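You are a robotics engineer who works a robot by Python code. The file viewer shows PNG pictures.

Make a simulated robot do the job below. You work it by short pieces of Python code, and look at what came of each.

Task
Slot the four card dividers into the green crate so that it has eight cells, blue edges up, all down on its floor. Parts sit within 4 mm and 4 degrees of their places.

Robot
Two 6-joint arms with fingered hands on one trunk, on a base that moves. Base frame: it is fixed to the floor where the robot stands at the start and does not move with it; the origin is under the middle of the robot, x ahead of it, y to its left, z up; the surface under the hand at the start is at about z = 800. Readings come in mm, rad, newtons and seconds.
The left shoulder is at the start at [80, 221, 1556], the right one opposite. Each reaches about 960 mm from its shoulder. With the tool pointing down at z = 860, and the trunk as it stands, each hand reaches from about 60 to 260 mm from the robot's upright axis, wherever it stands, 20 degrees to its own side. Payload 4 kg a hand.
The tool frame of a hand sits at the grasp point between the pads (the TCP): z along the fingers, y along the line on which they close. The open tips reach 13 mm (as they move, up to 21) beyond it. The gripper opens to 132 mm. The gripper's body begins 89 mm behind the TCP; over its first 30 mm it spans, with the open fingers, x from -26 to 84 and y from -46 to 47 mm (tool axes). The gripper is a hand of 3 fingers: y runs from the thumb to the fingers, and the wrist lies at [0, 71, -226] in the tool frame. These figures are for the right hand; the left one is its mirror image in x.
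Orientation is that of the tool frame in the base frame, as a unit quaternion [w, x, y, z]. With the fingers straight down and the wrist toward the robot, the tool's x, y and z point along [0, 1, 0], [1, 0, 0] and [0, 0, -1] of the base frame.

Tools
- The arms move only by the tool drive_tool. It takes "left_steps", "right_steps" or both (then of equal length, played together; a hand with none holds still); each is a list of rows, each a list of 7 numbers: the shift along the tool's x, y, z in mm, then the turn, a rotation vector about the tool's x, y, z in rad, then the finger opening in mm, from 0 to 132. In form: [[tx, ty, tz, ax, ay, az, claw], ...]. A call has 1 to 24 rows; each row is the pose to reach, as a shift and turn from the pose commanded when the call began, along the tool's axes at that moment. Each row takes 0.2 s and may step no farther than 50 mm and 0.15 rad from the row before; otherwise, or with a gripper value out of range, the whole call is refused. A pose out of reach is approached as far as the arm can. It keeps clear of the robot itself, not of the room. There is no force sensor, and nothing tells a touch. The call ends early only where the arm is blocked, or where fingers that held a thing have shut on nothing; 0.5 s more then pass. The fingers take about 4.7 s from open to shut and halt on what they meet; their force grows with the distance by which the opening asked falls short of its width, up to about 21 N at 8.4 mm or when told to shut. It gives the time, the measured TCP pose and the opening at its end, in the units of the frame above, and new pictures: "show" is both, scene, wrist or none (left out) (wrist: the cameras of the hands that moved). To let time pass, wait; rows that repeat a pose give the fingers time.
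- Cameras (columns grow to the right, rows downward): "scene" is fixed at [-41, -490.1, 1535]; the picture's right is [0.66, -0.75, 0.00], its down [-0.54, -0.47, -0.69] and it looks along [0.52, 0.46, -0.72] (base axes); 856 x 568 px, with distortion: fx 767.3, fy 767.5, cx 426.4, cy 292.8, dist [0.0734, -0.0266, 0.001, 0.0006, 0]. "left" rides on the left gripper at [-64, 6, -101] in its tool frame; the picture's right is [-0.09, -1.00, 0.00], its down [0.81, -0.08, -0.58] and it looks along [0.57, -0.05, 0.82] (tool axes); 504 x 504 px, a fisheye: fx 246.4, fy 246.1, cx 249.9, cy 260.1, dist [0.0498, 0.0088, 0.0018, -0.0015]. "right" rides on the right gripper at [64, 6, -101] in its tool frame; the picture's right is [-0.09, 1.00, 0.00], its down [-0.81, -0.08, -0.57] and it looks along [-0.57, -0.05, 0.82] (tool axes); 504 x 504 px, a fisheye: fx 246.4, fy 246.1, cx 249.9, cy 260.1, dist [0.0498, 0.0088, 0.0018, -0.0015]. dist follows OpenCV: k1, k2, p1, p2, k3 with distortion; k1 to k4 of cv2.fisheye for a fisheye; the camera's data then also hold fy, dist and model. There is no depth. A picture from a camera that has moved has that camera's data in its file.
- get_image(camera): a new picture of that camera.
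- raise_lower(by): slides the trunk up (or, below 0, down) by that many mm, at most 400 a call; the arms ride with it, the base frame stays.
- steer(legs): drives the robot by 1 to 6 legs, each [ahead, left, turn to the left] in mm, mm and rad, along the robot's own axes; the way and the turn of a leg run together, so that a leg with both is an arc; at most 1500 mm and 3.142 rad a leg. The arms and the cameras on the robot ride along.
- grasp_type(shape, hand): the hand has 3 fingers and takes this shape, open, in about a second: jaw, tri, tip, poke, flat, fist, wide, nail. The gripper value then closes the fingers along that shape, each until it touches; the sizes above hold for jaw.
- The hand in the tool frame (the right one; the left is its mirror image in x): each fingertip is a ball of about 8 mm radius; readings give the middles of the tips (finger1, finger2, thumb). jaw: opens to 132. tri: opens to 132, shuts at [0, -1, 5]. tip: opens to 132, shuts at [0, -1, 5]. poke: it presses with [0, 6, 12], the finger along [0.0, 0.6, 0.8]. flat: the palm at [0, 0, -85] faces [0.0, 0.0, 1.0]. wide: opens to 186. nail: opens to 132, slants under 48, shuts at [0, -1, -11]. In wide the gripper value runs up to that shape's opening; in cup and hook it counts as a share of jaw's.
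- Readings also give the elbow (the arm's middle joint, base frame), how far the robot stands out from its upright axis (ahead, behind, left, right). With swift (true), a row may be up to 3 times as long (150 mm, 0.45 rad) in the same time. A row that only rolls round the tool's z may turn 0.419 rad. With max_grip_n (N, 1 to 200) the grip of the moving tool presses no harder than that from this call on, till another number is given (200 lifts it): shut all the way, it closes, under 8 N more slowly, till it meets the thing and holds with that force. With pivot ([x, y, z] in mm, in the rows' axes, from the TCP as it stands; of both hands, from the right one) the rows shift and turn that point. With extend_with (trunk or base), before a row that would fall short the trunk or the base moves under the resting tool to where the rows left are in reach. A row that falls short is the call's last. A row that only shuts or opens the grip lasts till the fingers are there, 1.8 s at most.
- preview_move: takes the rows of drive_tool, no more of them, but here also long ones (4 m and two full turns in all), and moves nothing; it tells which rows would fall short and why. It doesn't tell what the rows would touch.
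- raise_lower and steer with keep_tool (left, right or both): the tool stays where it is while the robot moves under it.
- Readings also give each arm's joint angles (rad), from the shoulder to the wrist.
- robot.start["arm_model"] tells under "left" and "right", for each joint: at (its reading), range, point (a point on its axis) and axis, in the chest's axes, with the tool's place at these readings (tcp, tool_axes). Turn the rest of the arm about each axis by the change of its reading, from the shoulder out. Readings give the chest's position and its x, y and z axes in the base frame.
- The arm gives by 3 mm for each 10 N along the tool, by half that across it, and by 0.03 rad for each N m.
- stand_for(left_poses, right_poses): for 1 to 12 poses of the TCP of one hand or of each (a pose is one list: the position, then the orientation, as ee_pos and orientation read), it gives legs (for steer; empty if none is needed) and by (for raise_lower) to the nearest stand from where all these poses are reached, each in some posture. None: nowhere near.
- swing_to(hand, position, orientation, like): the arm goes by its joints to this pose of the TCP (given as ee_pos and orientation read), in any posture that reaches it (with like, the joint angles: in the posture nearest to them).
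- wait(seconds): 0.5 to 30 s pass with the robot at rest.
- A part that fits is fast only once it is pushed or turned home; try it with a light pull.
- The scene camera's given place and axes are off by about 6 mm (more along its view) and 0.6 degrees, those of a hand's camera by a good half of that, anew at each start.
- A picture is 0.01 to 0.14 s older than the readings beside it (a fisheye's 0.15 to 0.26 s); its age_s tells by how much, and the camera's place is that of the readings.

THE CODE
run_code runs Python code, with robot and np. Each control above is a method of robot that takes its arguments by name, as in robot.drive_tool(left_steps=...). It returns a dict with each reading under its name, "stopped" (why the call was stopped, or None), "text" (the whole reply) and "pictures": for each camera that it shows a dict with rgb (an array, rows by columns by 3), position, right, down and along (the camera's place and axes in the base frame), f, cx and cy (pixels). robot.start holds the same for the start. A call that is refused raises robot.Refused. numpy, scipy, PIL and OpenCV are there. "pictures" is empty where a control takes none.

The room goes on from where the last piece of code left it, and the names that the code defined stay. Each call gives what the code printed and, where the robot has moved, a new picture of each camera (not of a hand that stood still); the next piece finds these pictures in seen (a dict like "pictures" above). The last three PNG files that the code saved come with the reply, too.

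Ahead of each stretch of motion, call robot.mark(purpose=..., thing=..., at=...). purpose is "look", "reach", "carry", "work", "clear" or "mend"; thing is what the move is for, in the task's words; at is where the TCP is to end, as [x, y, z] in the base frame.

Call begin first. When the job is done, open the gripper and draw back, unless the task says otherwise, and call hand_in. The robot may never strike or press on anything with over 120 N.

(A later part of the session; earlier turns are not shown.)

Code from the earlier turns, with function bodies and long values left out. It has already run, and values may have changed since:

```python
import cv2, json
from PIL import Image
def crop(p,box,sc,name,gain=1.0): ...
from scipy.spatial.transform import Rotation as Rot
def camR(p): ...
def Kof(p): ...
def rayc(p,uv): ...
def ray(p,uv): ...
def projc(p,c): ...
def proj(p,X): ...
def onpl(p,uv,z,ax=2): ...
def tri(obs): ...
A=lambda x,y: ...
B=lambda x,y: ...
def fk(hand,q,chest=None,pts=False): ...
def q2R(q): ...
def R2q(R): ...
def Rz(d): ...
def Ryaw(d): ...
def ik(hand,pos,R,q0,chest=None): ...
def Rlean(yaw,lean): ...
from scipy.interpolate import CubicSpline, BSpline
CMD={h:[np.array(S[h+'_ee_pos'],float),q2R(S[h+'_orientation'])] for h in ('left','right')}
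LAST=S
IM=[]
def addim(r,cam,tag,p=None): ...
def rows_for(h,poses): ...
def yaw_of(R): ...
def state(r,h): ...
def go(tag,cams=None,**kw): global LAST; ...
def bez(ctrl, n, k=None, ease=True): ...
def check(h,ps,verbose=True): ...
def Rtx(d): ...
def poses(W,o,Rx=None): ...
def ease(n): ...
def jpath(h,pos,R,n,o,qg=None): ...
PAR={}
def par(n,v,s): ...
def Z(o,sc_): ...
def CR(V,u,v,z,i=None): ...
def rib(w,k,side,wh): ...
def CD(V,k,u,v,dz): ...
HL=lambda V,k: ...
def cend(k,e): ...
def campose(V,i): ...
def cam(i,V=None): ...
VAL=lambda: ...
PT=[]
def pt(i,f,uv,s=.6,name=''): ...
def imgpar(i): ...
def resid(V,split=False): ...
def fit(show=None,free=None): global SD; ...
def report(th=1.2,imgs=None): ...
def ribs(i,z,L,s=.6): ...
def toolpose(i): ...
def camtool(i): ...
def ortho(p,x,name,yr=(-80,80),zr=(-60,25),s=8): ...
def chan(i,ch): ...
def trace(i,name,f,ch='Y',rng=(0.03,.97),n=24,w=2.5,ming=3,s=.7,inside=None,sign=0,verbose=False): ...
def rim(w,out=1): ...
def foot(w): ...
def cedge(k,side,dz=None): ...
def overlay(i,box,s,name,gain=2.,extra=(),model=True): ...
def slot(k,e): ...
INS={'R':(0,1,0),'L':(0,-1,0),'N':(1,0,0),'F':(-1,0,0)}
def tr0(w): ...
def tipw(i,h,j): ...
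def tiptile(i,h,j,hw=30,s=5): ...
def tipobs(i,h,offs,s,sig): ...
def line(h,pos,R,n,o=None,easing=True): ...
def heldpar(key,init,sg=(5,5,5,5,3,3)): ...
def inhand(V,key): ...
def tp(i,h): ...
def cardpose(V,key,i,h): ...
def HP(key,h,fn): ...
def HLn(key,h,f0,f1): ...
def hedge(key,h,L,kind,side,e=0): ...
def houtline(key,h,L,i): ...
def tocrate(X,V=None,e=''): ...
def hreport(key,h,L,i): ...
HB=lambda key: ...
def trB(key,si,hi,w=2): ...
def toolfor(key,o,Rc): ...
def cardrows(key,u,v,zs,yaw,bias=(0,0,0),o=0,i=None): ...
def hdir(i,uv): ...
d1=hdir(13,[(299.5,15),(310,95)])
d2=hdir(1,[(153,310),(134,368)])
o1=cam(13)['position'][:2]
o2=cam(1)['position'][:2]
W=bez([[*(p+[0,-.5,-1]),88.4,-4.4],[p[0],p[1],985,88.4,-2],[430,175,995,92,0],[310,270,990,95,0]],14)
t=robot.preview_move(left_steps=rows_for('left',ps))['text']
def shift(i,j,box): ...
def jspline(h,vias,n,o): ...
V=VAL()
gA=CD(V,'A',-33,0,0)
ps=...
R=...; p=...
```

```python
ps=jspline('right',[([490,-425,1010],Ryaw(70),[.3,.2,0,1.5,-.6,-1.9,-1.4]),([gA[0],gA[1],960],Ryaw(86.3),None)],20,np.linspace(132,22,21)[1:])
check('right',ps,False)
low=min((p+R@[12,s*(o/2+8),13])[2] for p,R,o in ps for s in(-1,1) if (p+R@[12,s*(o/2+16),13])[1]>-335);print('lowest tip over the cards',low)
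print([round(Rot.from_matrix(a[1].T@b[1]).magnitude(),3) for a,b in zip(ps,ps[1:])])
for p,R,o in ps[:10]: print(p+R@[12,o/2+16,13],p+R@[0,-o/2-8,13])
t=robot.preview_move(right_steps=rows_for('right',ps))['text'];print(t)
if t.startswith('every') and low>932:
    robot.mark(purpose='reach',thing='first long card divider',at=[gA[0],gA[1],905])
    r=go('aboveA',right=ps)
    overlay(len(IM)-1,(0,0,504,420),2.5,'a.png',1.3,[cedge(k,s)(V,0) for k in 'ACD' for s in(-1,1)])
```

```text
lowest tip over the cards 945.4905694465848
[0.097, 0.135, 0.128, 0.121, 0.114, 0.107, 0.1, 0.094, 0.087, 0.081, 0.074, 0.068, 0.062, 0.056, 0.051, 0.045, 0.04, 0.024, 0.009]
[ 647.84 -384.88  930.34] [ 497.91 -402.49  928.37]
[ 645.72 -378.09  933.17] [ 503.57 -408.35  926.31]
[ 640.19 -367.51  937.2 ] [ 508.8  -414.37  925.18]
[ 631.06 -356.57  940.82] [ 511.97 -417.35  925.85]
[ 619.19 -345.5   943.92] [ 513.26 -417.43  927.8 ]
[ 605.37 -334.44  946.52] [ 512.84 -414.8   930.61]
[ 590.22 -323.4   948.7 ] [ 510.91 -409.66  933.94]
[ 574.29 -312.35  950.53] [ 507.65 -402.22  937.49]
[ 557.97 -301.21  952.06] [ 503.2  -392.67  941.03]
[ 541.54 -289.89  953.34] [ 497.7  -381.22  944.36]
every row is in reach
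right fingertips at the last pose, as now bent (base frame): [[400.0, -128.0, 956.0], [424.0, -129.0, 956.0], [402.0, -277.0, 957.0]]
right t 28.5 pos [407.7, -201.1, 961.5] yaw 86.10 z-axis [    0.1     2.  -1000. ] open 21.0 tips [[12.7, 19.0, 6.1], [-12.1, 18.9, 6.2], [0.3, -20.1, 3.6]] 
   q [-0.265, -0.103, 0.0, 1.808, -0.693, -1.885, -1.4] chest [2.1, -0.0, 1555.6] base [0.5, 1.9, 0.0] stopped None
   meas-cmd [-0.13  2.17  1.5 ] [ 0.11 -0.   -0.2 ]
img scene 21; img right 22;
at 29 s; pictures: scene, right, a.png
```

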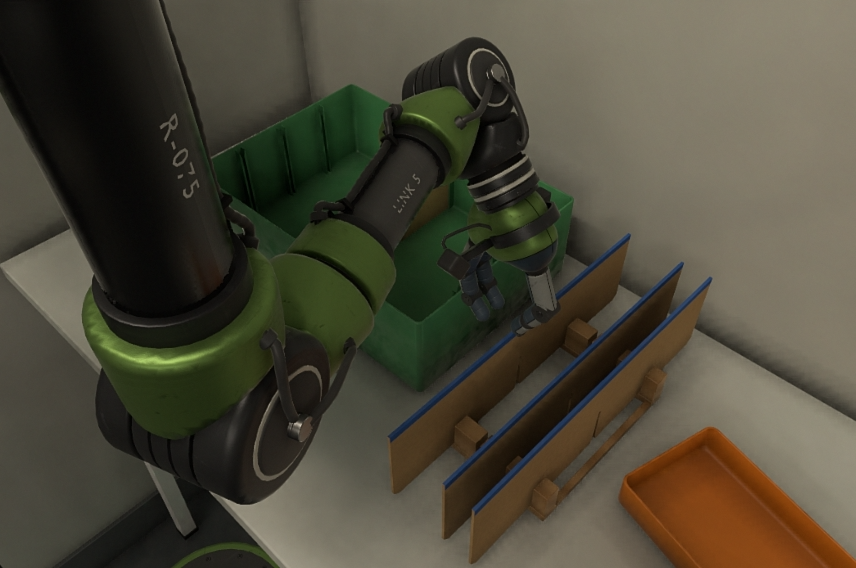

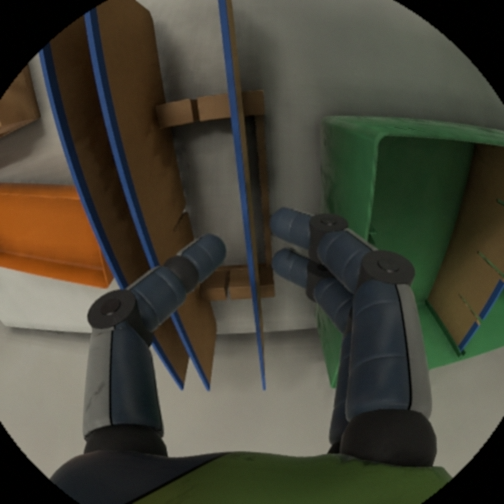

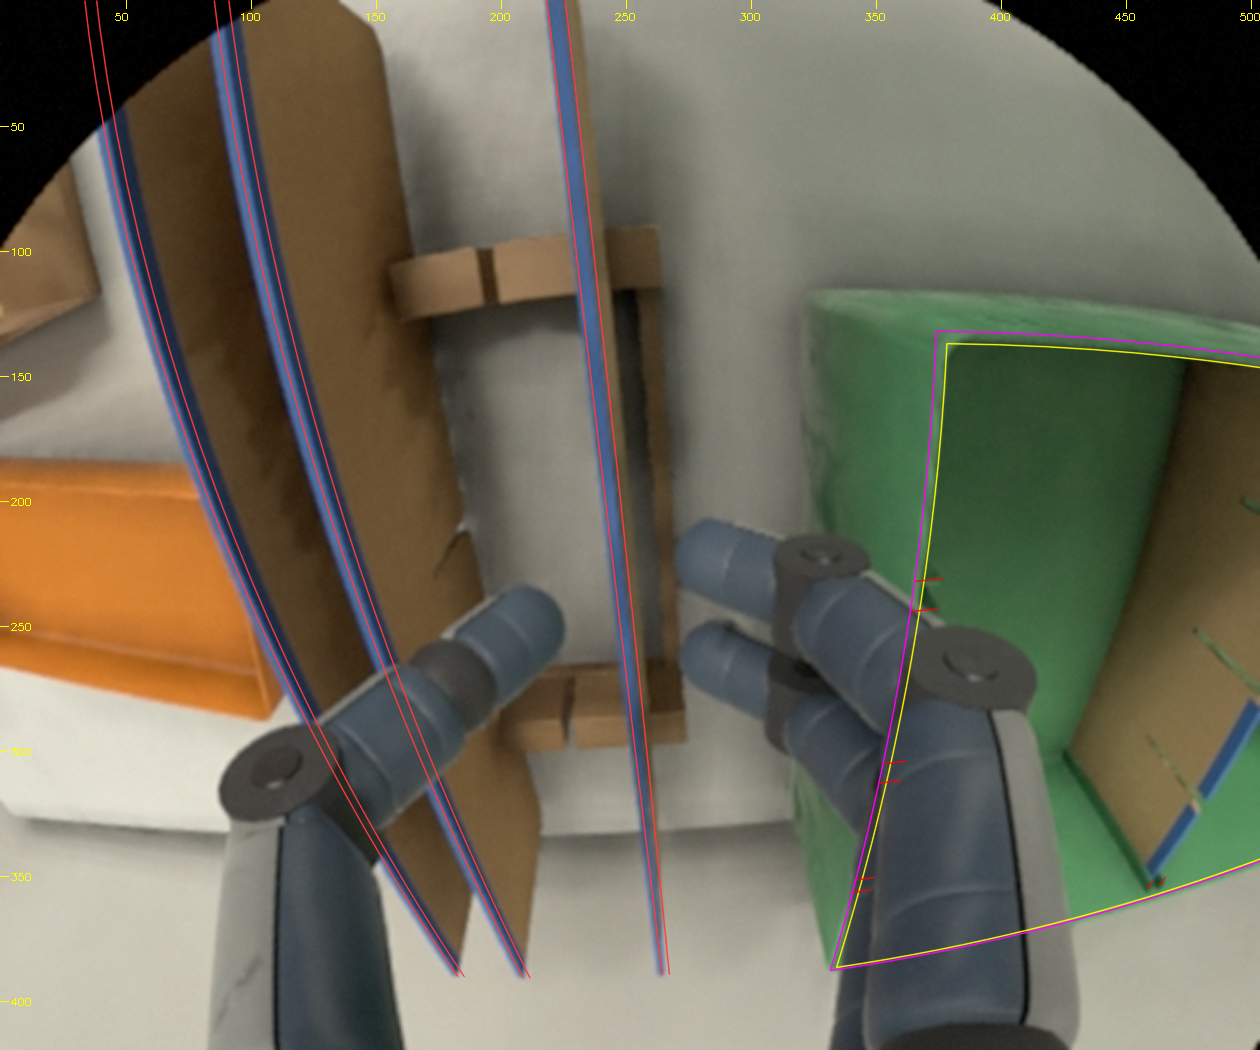

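```python
MOUNT={}
def mount(h):
    I=[i for i,p in enumerate(IM) if p['cam']=='left']
    Rm=Rot.from_matrix([toolpose(i)[1].T@camR(IM[i]) for i in I]).mean().as_matrix();tm=np.array([-64.3,6.3,-101.])
    if h=='right': M=np.diag([-1.,1,1]);Rm=M@Rm@M;tm=M@tm
    return tm,Rm
for h in('left','right'): MOUNT[h]=mount(h)
print(MOUNT['right'][1].T)
for i,p in enumerate(IM):
    if p['cam']!='scene': o,R=toolpose(i);tm,Rm=MOUNT[p['cam']];print(i,p['position']-(o+R@tm),np.degrees(Rot.from_matrix(camR(p)@(R@Rm).T).as_rotvec()))
def avgpose(i):
    p=IM[i]
    if p['cam']=='scene' or p.get('avg'): return
    o,R=toolpose(i);tm,Rm=MOUNT[p['cam']];p['position']=(p['position']+o+R@tm)/2;Rc=Rot.from_matrix([camR(p),R@Rm]).mean().as_matrix()
    p.update(right=Rc[:,0],down=Rc[:,1],along=Rc[:,2],avg=True);p.pop('_R',None)
for i in range(len(IM)): avgpose(i)
_addim=addim
def addim(r,cam_,tag,p=None):
    i=_addim(r,cam_,tag,p);avgpose(i);IM[i]['ep']=EP;return i
EP=''
HI={}
def tpV(V,i,h):
    if (i,h) not in HI: HI[(i,h)]=[j for j,p in enumerate(IM) if p['cam']==h and p['tag']==IM[i]['tag']][0]
    j=HI[(i,h)];p=IM[j]
    if '_R' not in p: p['_R']=camR(p)
    R=p['_R'];o=p['position'];tm,Rm=MOUNT[h]
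    if f'i{j}_t0' in V: o=o+R@[V[f'i{j}_t{k}'] for k in range(3)];R=R@cv2.Rodrigues(np.radians([V[f'i{j}_r{k}'] for k in range(3)]))[0]
    Rt=R@Rm.T;return o-Rt@tm,Rt
def cardpose(V,key,i,h):
    o,R=tpV(V,i,h);t,Rc=inhand(V,key);return o+R@t,R@Rc
def tipw(i,h,j,V=None):
    o,R=tpV(VAL() if V is None else V,i,h);return o+R@np.array(IM[i]['rd'][h+'_fingertips'][j])
def tipobs(i,h,offs,s,sig):
    p=cam(i)
    for j,o in enumerate(offs):
        if o is not None: pt(i,(lambda j:lambda V,i:tipw(i,h,j,V))(j),proj(p,tipw(i,h,j))[0]+np.array(o)/s,sig,f'tip{h}{j}')
for n,o in enumerate(PT):
    if o[4].startswith('tipleft'): PT[n]=(o[0],(lambda j:lambda V,i:tipw(i,'left',j,V))(int(o[4][-1])),*o[2:])
z=Z((0,0),2.5)
for k,xy in zip('CD',[(523,977),(458,975)]): pt(22,cend(k,1),z(*xy),.7,k+'+')
z=Z((0,0),2)
pt(2,cend('D',1),z(750,176),1,'D+');pt(2,cend('C',1),z(758,24),1.5,'C+')
def tr22(w):
    for k in 'CD': trace(22,k+'-1',cedge(k,-1),'blue',[(.15,.45),(.75,.97)],w=w,inside=(0,1,0),sign=1);trace(2,k+'1',cedge(k,1),'blue',(.45,.97),w=w,inside=(0,-1,0),sign=1)
    trace(22,'rimF',rim('F'),'R',(.37,.6),w=w,inside=INS['F'],sign=-1);trace(22,'rimNi',rim('N',0),'G',(.02,.18),w=w,inside=INS['N'],sign=-1);trace(22,'rimRi',rim('R',0),'G',(.03,.2),w=w,inside=INS['R'],sign=-1)
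tr22(4);fit(lambda n:False,lambda n:n.startswith('right'));tr22(2);fit(lambda n:n.startswith('right'));report(imgs=(2,22))
Image.fromarray(np.vstack([np.hstack([tiptile(i,'right',j) for j in range(3)]) for i in(2,22)]+[np.hstack([tiptile(21,'right',j,15,10) for j in range(3)])])).save('a.png')
```

```text
[[-0.09  1.    0.  ]
 [-0.81 -0.08 -0.58]
 [-0.57 -0.05  0.82]]
1 [-0.19  0.   -0.58] [ 0.06 -0.15 -0.03]
2 [-0.09  1.5   0.12] [ 0.04 -0.01 -0.03]
4 [0.27 0.06 0.27] [0.04 0.02 0.1 ]
6 [ 0.74 -0.46 -0.5 ] [ 0.03  0.02 -0.01]
8 [-0.64 -0.27  0.93] [ 0.05 -0.02 -0.1 ]
10 [-0.64  0.53  0.73] [ 0.03 -0.14  0.05]
12 [0.06 0.32 0.5 ] [0.04 0.1  0.01]
14 [ 0.25 -0.39 -0.73] [-0.04  0.04 -0.04]
16 [-0.15  1.52  0.45] [-0.11  0.01 -0.02]
18 [-2.55 -1.26  0.38] [-0.19 -0.09  0.11]
20 [-0.15 -1.37 -0.02] [ 0.01 -0.03 -0.08]
22 [-1.47 -0.06 -1.32] [-0.08  0.    0.11]
cost 204.7 n 1302 it 3

cost 175.0 n 1300 it 2
right_t0=1.73(0.59)  right_r0=-0.18(0.13)  right_t1=-1.81(0.60)  right_r1=-0.06(0.11)  right_t2=2.36(0.62)  right_r2=-0.29(0.11)  right_f=0.10(0.00)
pt 119 2 C+ [0.06 1.62]
(22, 'C-1') 23 mean 0.16 sd 0.11 | (2, 'C1') 6 mean 0.14 sd 0.17 | (22, 'D-1') 23 mean -0.06 sd 0.20 | (2, 'D1') 22 mean -0.15 sd 0.21 | (22, 'rimF') 24 mean 0.04 sd 0.09 | (22, 'rimNi') 24 mean 0.03 sd 0.16 | (22, 'rimRi') 24 mean 0.01 sd 0.27 |
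at 29 s; pictures: a.png
```

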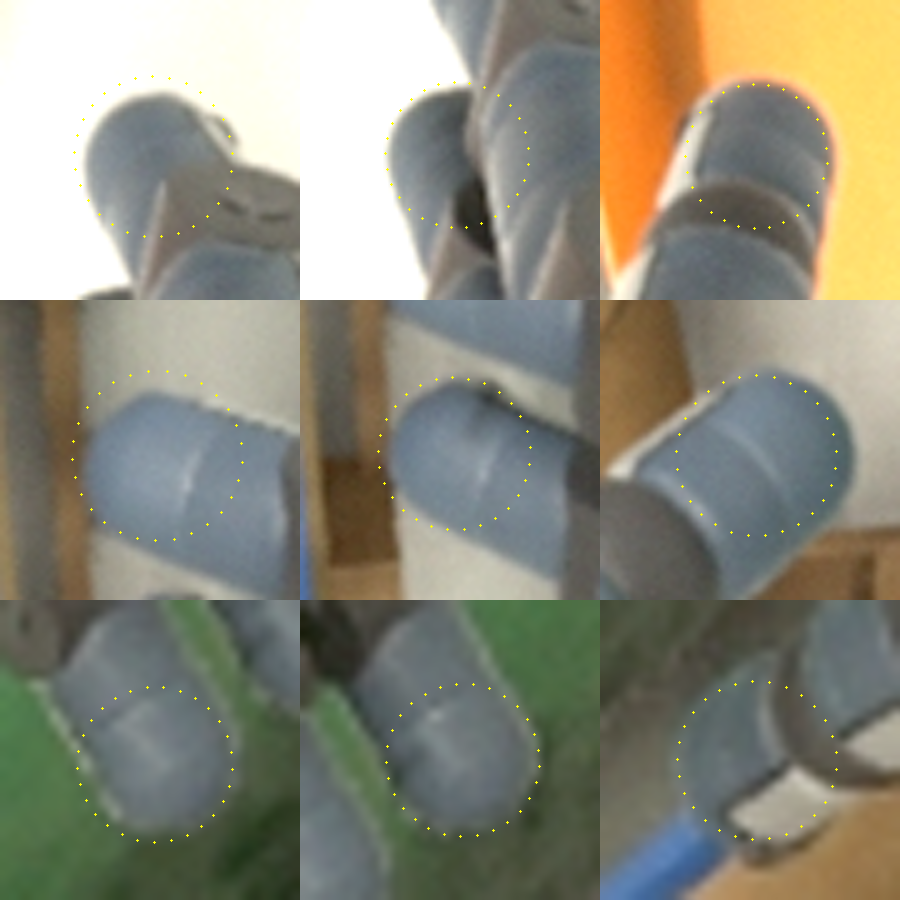

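```python
tipobs(2,'right',[(5,10),(0,3),(5,-2)],5,1.3);tipobs(22,'right',[(8,12),(8,4),(12,-5)],5,1.3);tipobs(21,'right',[(5,-8),(0,-3),(0,0)],10,.8)
fit(lambda n:n.startswith('right'))
V=VAL();RG=Ryaw(86.4)@Rtx(-4)
g=CD(V,'A',-33,-1.0,15.5);print(g)
ps=line('right',g,RG,7,np.linspace(22,16,7))+[(g,RG,0)]*2
lift=poses(bez([[*g,86.4,-4],[g[0],g[1],990,86.4,-4],[g[0]+8,g[1],1036,94,-4]],10),0)
check('right',ps+lift)
t=robot.preview_move(right_steps=rows_for('right',ps+lift))['text'];print(t)
r=go('gripA',right=ps)
crop(IM[-1],(130,120,380,370),4,'a.png',1.4)
```

```text
cost 183.3 n 1318 it 2
right_t0=1.18(0.39)  right_r0=-0.18(0.13)  right_t1=-2.10(0.38)  right_r1=-0.05(0.11)  right_t2=2.24(0.52)  right_r2=-0.32(0.10)  right_f=0.23(0.00)
[ 407.68 -204.29  904.6 ]
[ 407.8 -203.3  956.8] 86.3 step 3.2 0.004 [-0.25 -0.09  0.    1.79 -0.69 -1.87 -1.4 ] 0.0
[ 407.8 -203.5  949.2] 86.3 step 7.7 0.010 [-0.25 -0.1   0.    1.77 -0.68 -1.84 -1.39] 0.0
[ 407.8 -203.7  937.9] 86.3 step 11.3 0.014 [-0.24 -0.1   0.    1.74 -0.66 -1.81 -1.38] 0.0
[ 407.7 -203.9  926.7] 86.4 step 11.3 0.014 [-0.23 -0.1   0.    1.71 -0.64 -1.78 -1.36] 0.0
[ 407.7 -204.1  915.4] 86.4 step 11.3 0.014 [-0.22 -0.1   0.    1.68 -0.62 -1.75 -1.35] 0.0
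[ 407.7 -204.2  907.8] 86.4 step 7.7 0.010 [-0.21 -0.1   0.    1.66 -0.61 -1.72 -1.34] 0.0
[ 407.7 -204.3  904.6] 86.4 step 3.2 0.004 [-0.21 -0.1   0.    1.65 -0.61 -1.71 -1.34] 0.0
[ 407.7 -204.3  904.6] 86.4 step 0.0 0.000 [-0.21 -0.1   0.    1.65 -0.61 -1.71 -1.34] 0.0
[ 407.7 -204.3  904.6] 86.4 step 0.0 0.000 [-0.21 -0.1   0.    1.65 -0.61 -1.71 -1.34] 0.0
[ 407.7 -204.3  909.5] 86.4 step 4.9 0.000 [-0.21 -0.1   0.    1.67 -0.61 -1.73 -1.35] 0.0
[ 407.8 -204.3  921.5] 86.5 step 12.0 0.001 [-0.21 -0.1   0.    1.71 -0.61 -1.75 -1.37] 0.0
[ 408.  -204.3  939.2] 86.7 step 17.6 0.005 [-0.21 -0.11  0.    1.76 -0.62 -1.79 -1.4 ] 0.0
[ 408.6 -204.3  956.6] 87.2 step 17.5 0.008 [-0.21 -0.11  0.    1.81 -0.63 -1.83 -1.44] 0.0
[ 409.3 -204.3  973.9] 88.0 step 17.3 0.013 [-0.21 -0.1   0.    1.86 -0.64 -1.86 -1.48] 0.0
[ 410.4 -204.3  990.8] 89.0 step 16.9 0.018 [-0.21 -0.1   0.    1.9  -0.65 -1.89 -1.53] 0.0
[ 411.8 -204.3 1007. ] 90.3 step 16.3 0.023 [-0.21 -0.09  0.    1.94 -0.66 -1.91 -1.58] 0.0
[ 413.6 -204.3 1022.4] 92.0 step 15.5 0.030 [-0.21 -0.08  0.    1.98 -0.67 -1.93 -1.63] 0.0
[ 415.  -204.3 1032.2] 93.4 step 9.9 0.024 [-0.21 -0.08  0.    2.   -0.67 -1.94 -1.67] 0.0
[ 415.7 -204.3 1036. ] 94.0 step 3.9 0.011 [-0.21 -0.08  0.    2.01 -0.68 -1.94 -1.69] 0.0
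every row is in reach
right fingertips at the last pose, as now bent (base frame): [[401.0, -185.0, 1032.0], [425.0, -183.0, 1033.0], [416.0, -223.0, 1032.0]]
right t 31.7 pos [406.9, -202.9, 906.1] yaw 86.22 z-axis [   4.3   69.8 -997.5] open 0.9 tips [[11.9, 7.0, 5.5], [-11.9, 5.9, 4.8], [0.1, -7.2, 2.6]] 
   q [-0.216, -0.113, 0.0, 1.672, -0.607, -1.724, -1.332] chest [2.2, -0.0, 1555.6] base [0.5, 1.9, 0.0] stopped None
   meas-cmd [-0.78  1.39  1.5 ] [ 0.01  0.02 -0.18]
img scene 23; img right 24;
at 32 s; pictures: scene, right, a.png
```

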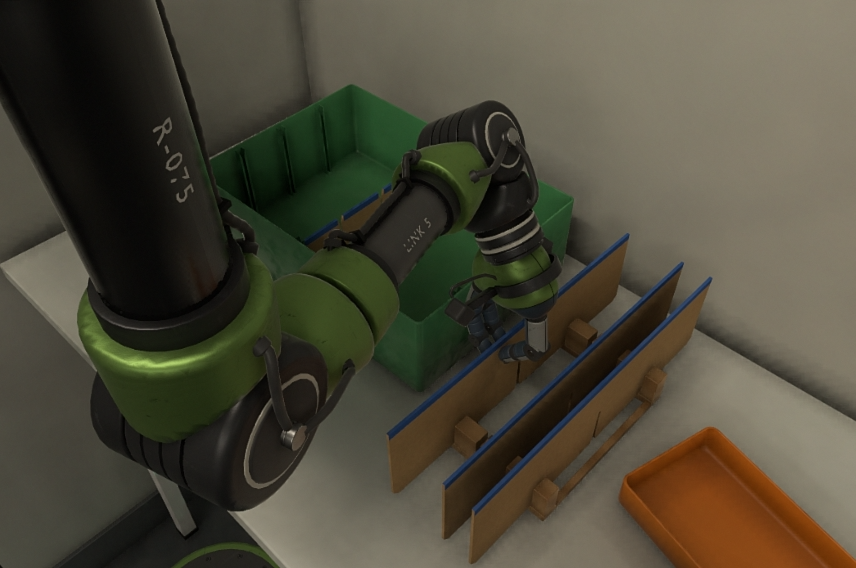

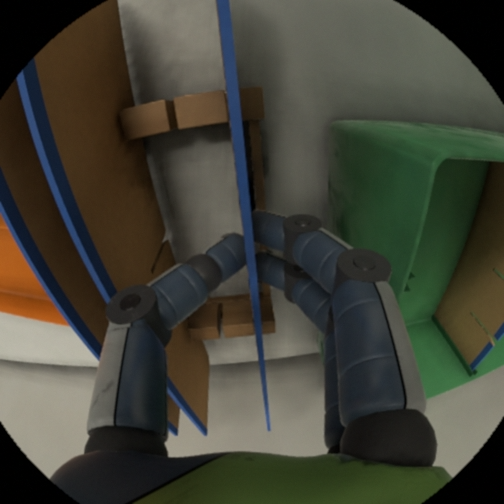

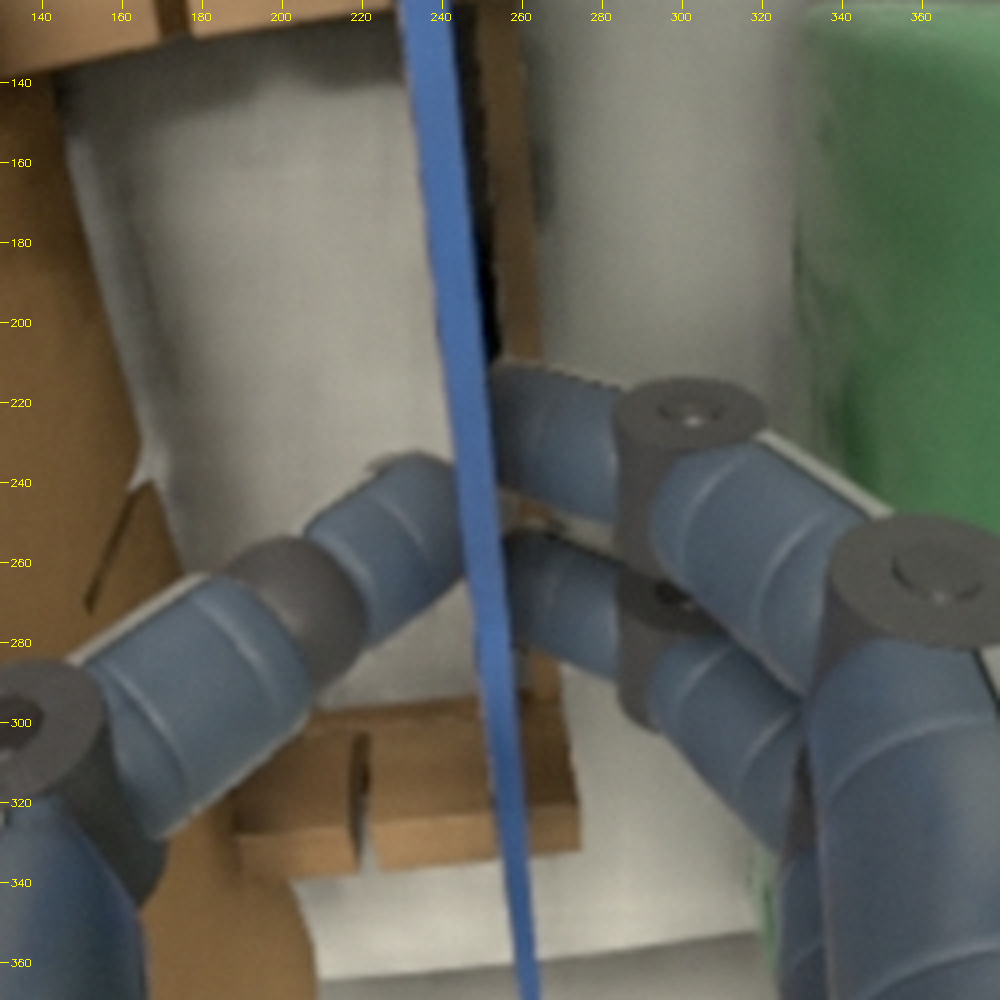

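```python
robot.mark(purpose='carry',thing='first long card divider',at=CR(V,V['s'],-33,901).tolist())
lift=poses(bez([[*g,86.4,-4],[g[0],g[1],945,86.4,-4],[g[0],g[1],1000,86.4,-4],[g[0]+8,g[1],1039,94,-4]],10),0)
r=go('liftA',right=lift)
heldpar('a1',[-33.5,.8,-14,4.3,0,0])
overlay(25,(360,120,660,450),4,'a.png',1.6,houtline('a1','right','hl',25),False);overlay(26,(150,0,350,450),3,'b.png',1.3,houtline('a1','right','hl',26),False)
```

```text
right t 34.1 pos [414.5, -204.5, 1040.4] yaw 93.79 z-axis [  -2.4   71.9 -997.4] open 0.9 tips [[11.9, 7.0, 5.5], [-11.9, 5.9, 4.8], [0.1, -7.2, 2.6]] 
   q [-0.211, -0.087, 0.0, 2.039, -0.679, -1.96, -1.686] chest [2.2, -0.0, 1555.6] base [0.5, 1.9, 0.0] stopped None
   meas-cmd [-1.18 -0.21  1.4 ] [ 0.13 -0.13 -0.22]
img scene 25; img right 26;
at 34 s; pictures: scene, right, a.png, b.png
```

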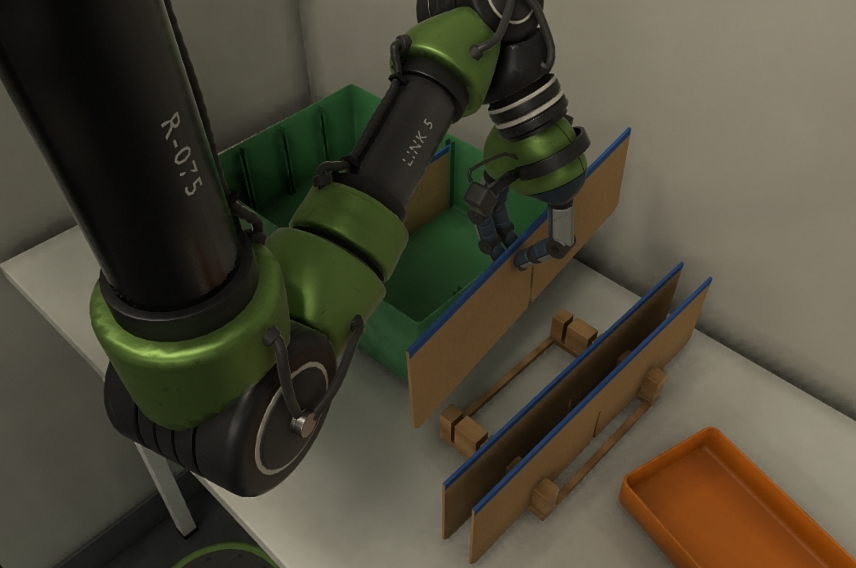

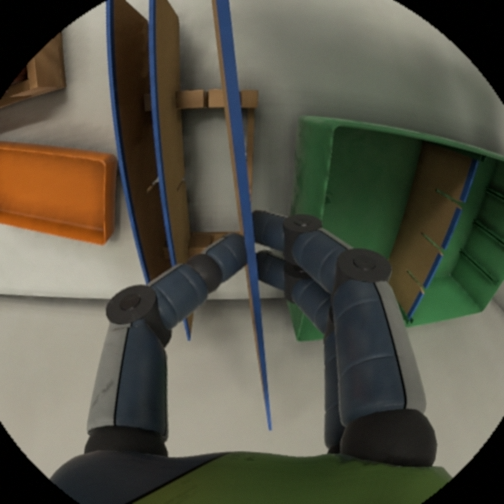

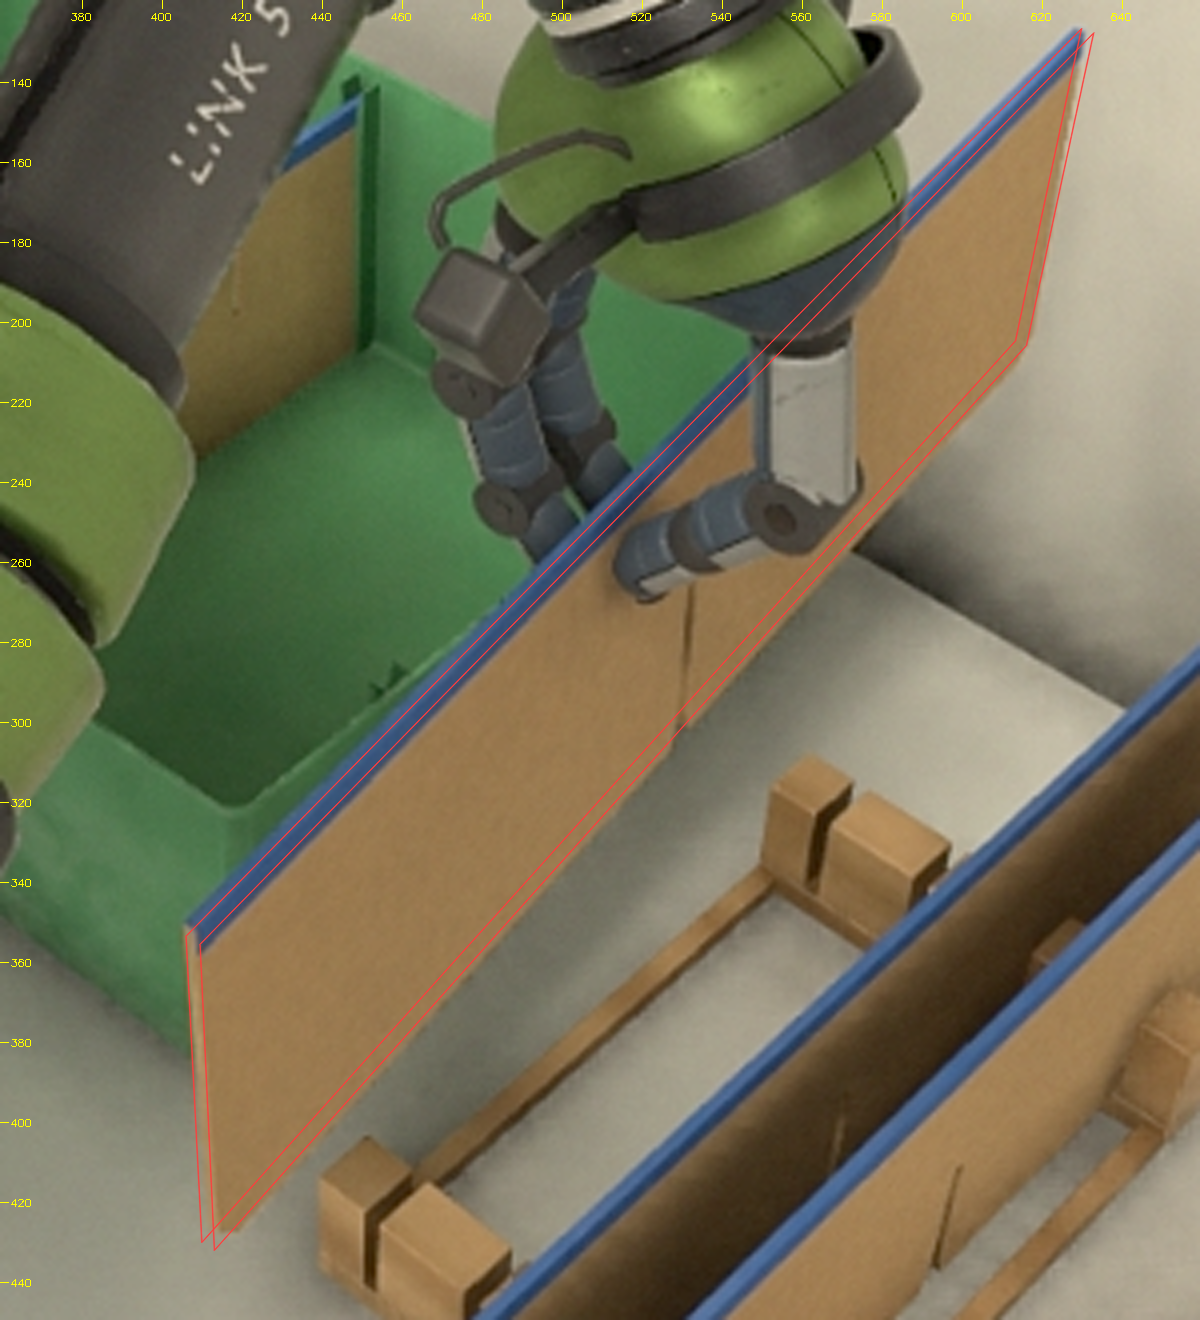

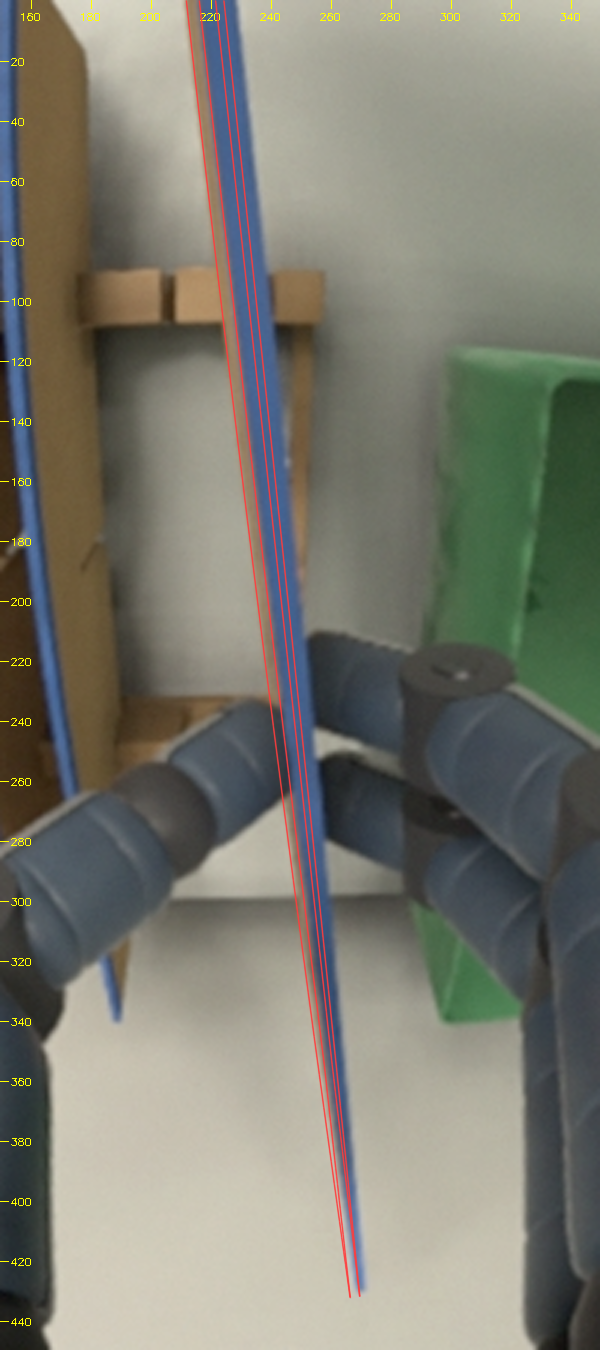

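```python
def trLscene(key,si,w=2,top=[(.02,.35),(.72,.98)],bot=(.06,.94),em=(.05,.9),ep=(.1,.9)):
    R=cardpose(VAL(),key,si,'right');sd=np.sign((cam(si)['position']-R[0])@R[1][:,1]);R=R[1]
    if top: trace(si,'htop',hedge(key,'right','hl','top',-sd),'blue',top,w=w,inside=R@[0,sd,0],sign=1)
    if bot: trace(si,'hbot',hedge(key,'right','hl','bot',sd),'blue',bot,w=w,inside=(0,0,1),sign=-1)
    if em: trace(si,'hend-',hedge(key,'right','hl','end',-sd,-1),'blue',em,w=w,inside=R@[1,sd,0],sign=-1)
    if ep: trace(si,'hend+',hedge(key,'right','hl','end',sd,1),'blue',ep,w=w,inside=R@[-1,0,0],sign=-1)
def trLhand(key,hi,w=2):
    R=cardpose(VAL(),key,hi,'right')[1]
    trace(hi,'htop1',hedge(key,'right','hl','top',1),'blue',(.15,.95),w=w,inside=R@[0,-1,0],sign=1)
    trace(hi,'htop-1',hedge(key,'right','hl','top',-1),'blue',(.15,.6),w=w,inside=R@[0,1,0],sign=1)
    trace(hi,'hbot',hedge(key,'right','hl','bot',-1),'B',[(.02,.17),(.27,.42),(.75,.95)],w=w,inside=R@[0,1,0],sign=-1)
PAR['Ha1_1'][0]=2.2
trLscene('a1',25,4);trLhand('a1',26,3);fit(HB('a1'),HB('a1'));trLscene('a1',25);trLhand('a1',26)
pt(26,HP('a1','right',lambda V:(V['hl'],0,0)),Z((150,0),3)(361,1291),.7,'h+')
z=Z((360,120),4)
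pt(25,HP('a1','right',lambda V:(V['hl'],0,0)),z(1080,31),.7,'h+');pt(25,HP('a1','right',lambda V:(-V['hl'],0,0)),z(192,927),.7,'h-')
for i in (24,26):
    for k in 'CD': trace(i,k+'-1',cedge(k,-1),'blue',[(.15,.5)],w=3,inside=(0,1,0),sign=1)
    trace(i,'rimNi',rim('N',0),'G',(.02,.15 if i==24 else .3),w=3,inside=INS['N'],sign=-1)
trace(26,'rimF',rim('F'),'R',(.6,.95),w=3,inside=INS['F'],sign=-1)
fit(lambda n:n.startswith(('right','Ha1','c','hl')));report(imgs=(24,25,26));hreport('a1','right','hl',25)
def carry(key,k,n=16,zb=931):
    V=VAL();i=len(IM)-1
    p1,R1=toolfor(key,CR(V,k*V['s'],0,zb+V['h'],i),Rz(V['cyaw'+EP]+90));p0,Ra=CMD['right'];rv=Rot.from_matrix(R1@Ra.T).as_rotvec();out=[]
    t,Rh=inhand(V,key);ext=[]
    for s in ease(n):
        p=p0+(p1-p0)*s+[0,0,8*np.sin(np.pi*s)];R=Rot.from_rotvec(rv*(s+.12*np.sin(np.pi*s))).as_matrix()@Ra;out.append((p,R,0))
        ext.append([p+R@(t+Rh@[e*V['hl'],0,-V['h']]) for e in(-1,1)])
    ext=np.array(ext).reshape(-1,3);print('card extent',ext.min(0),ext.max(0));return out
ps=carry('a1',1,18);check('right',ps)
print(robot.preview_move(right_steps=rows_for('right',ps+cardrows('a1',V['s'],0,[880,802],90)))['text'])
```

```text
cost 158.0 n 1462 it 3
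Ha1_0=-34.19(0.38)  Ha1_1=2.66(0.08)  Ha1_2=-14.56(0.46)  Ha1_3=6.45(0.14)  Ha1_4=0.69(0.19)  Ha1_5=-0.21(0.05)
cost 200.9 n 1617 it 2
right_t0=1.10(0.34)  right_r0=-0.26(0.10)  right_t1=-2.24(0.34)  right_r1=-0.01(0.09)  right_t2=2.04(0.48)  right_r2=-0.27(0.08)  right_f=2.00(0.00)  cx=514.16(0.28)  cy=76.35(0.31)  cyaw=-2.04(0.06)  hl=201.03(0.38)  cham=7.38(0.85)  Ha1_0=-34.20(0.64)  Ha1_1=2.59(0.26)  Ha1_2=-13.75(0.78)  Ha1_3=6.47(0.13)  Ha1_4=0.59(0.16)  Ha1_5=-0.21(0.09)
(25, 'htop') 22 mean 0.02 sd 0.09 | (25, 'hbot') 24 mean 0.03 sd 0.06 | (25, 'hend-') 24 mean 0.05 sd 0.12 | (25, 'hend+') 23 mean -0.03 sd 0.12 | (26, 'htop1') 23 mean -0.02 sd 0.28 | (26, 'htop-1') 22 mean -0.06 sd 0.20 | (26, 'hbot') 19 mean 0.02 sd 0.10 | (24, 'C-1') 16 mean -0.10 sd 0.11 | (24, 'D-1') 12 mean 0.06 sd 0.14 | (24, 'rimNi') 16 mean -0.06 sd 0.12 | (26, 'C-1') 23 mean 0.18 sd 0.24 | (26, 'D-1') 22 mean -0.00 sd 0.21 | (26, 'rimNi') 24 mean 0.20 sd 0.20 | (26, 'rimF') 23 mean 0.08 sd 0.11 | 
top [-255.13 -299.08 1054.56] [ -55.19 -278.24 1053.19] [ 144.76 -257.4  1051.82]
bot [-255.42 -303.53  944.41] [ -55.48 -282.69  943.04] [ 144.47 -261.85  941.67]
card extent [ 252.02 -234.6   931.  ] [659.51 274.68 948.32]
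[ 418.7 -200.  1039.2] 96.0 step 5.2 0.035 [-0.22 -0.07  0.    2.01 -0.67 -1.94 -1.71] 0.0
[ 425.9 -189.6 1039.8] 100.9 step 12.7 0.086 [-0.24 -0.05  0.    2.   -0.67 -1.9  -1.76] 0.0
[ 436.6 -174.3 1040.5] 108.1 step 18.7 0.125 [-0.27 -0.03  0.    1.98 -0.65 -1.85 -1.83] 0.0
[ 447.3 -158.9 1041.2] 115.1 step 18.7 0.122 [-0.3  -0.01  0.    1.96 -0.63 -1.8  -1.91] 0.0
[ 458.  -143.6 1041.6] 121.9 step 18.7 0.119 [-0.33  0.01  0.    1.94 -0.61 -1.76 -1.98] 0.0
[ 468.7 -128.3 1041.9] 128.4 step 18.7 0.114 [-0.35  0.04  0.    1.91 -0.58 -1.71 -2.05] 0.0
[ 479.4 -112.9 1041.9] 134.6 step 18.7 0.108 [-0.37  0.07  0.    1.88 -0.55 -1.66 -2.11] 0.0
[ 490.1  -97.6 1041.6] 140.4 step 18.7 0.102 [-0.39  0.1   0.    1.84 -0.52 -1.62 -2.17] 0.0
[ 500.8  -82.3 1041. ] 145.9 step 18.7 0.095 [-0.41  0.13  0.    1.8  -0.5  -1.57 -2.23] 0.0
[ 511.5  -67.  1040.1] 151.0 step 18.7 0.088 [-0.42  0.16  0.    1.76 -0.47 -1.53 -2.29] 0.0
[ 522.2  -51.6 1038.8] 155.7 step 18.7 0.082 [-0.44  0.19  0.    1.71 -0.44 -1.5  -2.34] 0.0
[ 532.9  -36.3 1037.3] 160.0 step 18.7 0.075 [-0.45  0.23  0.    1.66 -0.41 -1.46 -2.38] 0.0
[ 543.6  -21.  1035.6] 164.0 step 18.8 0.070 [-0.46  0.26  0.    1.61 -0.39 -1.42 -2.43] 0.0
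[ 554.2   -5.7 1033.6] 167.7 step 18.8 0.065 [-0.48  0.3   0.    1.55 -0.36 -1.38 -2.47] 0.0
[ 564.9    9.7 1031.4] 171.2 step 18.8 0.061 [-0.49  0.34  0.    1.48 -0.34 -1.34 -2.5 ] 0.0
[ 575.6   25.  1029.2] 174.6 step 18.8 0.059 [-0.5   0.38  0.    1.41 -0.32 -1.3  -2.54] 0.0
[ 582.9   35.4 1027.6] 176.9 step 12.8 0.039 [-0.51  0.41  0.    1.36 -0.31 -1.27 -2.56] 0.0
[ 585.9   39.7 1026.9] 177.8 step 5.3 0.016 [-0.51  0.42  0.    1.34 -0.3  -1.26 -2.57] 0.0
every row is in reach
right fingertips at the last pose, as now bent (base frame): [[577.0, 29.0, 895.0], [578.0, 53.0, 895.0], [592.0, 41.0, 896.0]]
at 34 s; pictures: scene
```

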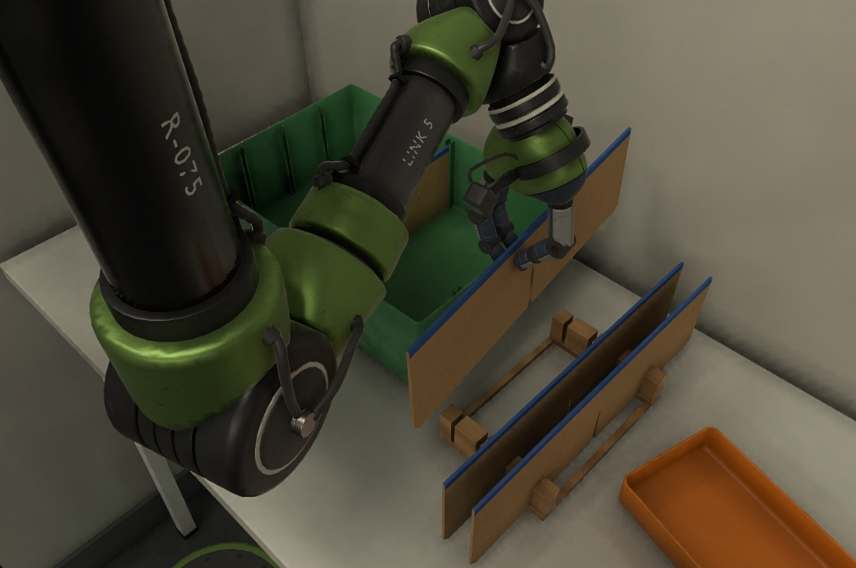

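```python
ps=carry('a1',1,18,932)
r=go('overA',right=ps)
hreport('a1','right','hl',27)
overlay(27,(280,0,600,280),4,'a.png',1.8,houtline('a1','right','hl',27));overlay(28,(0,0,504,450),2.5,'b.png',1.3,houtline('a1','right','hl',28))
```

```text
card extent [ 252.02 -234.6   932.  ] [659.51 274.68 948.63]
right t 38.2 pos [585.3, 42.2, 1029.2] yaw 177.93 z-axis [-109.8   16.1 -993.8] open 0.5 tips [[11.9, 7.0, 5.5], [-11.9, 5.9, 4.8], [0.1, -7.2, 2.6]] 
   q [-0.518, 0.41, 0.0, 1.377, -0.304, -1.278, -2.569] chest [2.1, 1.5, 1555.5] base [0.5, 1.9, 0.0] stopped None
   meas-cmd [-0.59  2.5   1.27] [ 0.11 -0.14  0.13]
img scene 27; img right 28; 
top [  71.71 -198.28 1043.46] [  71.2     2.75 1043.59] [  70.69  203.79 1043.71]
bot [  72.01 -198.21  933.23] [ 71.5    2.82 933.35] [ 70.99 203.86 933.48]
at 38 s; pictures: scene, right, a.png, b.png
```

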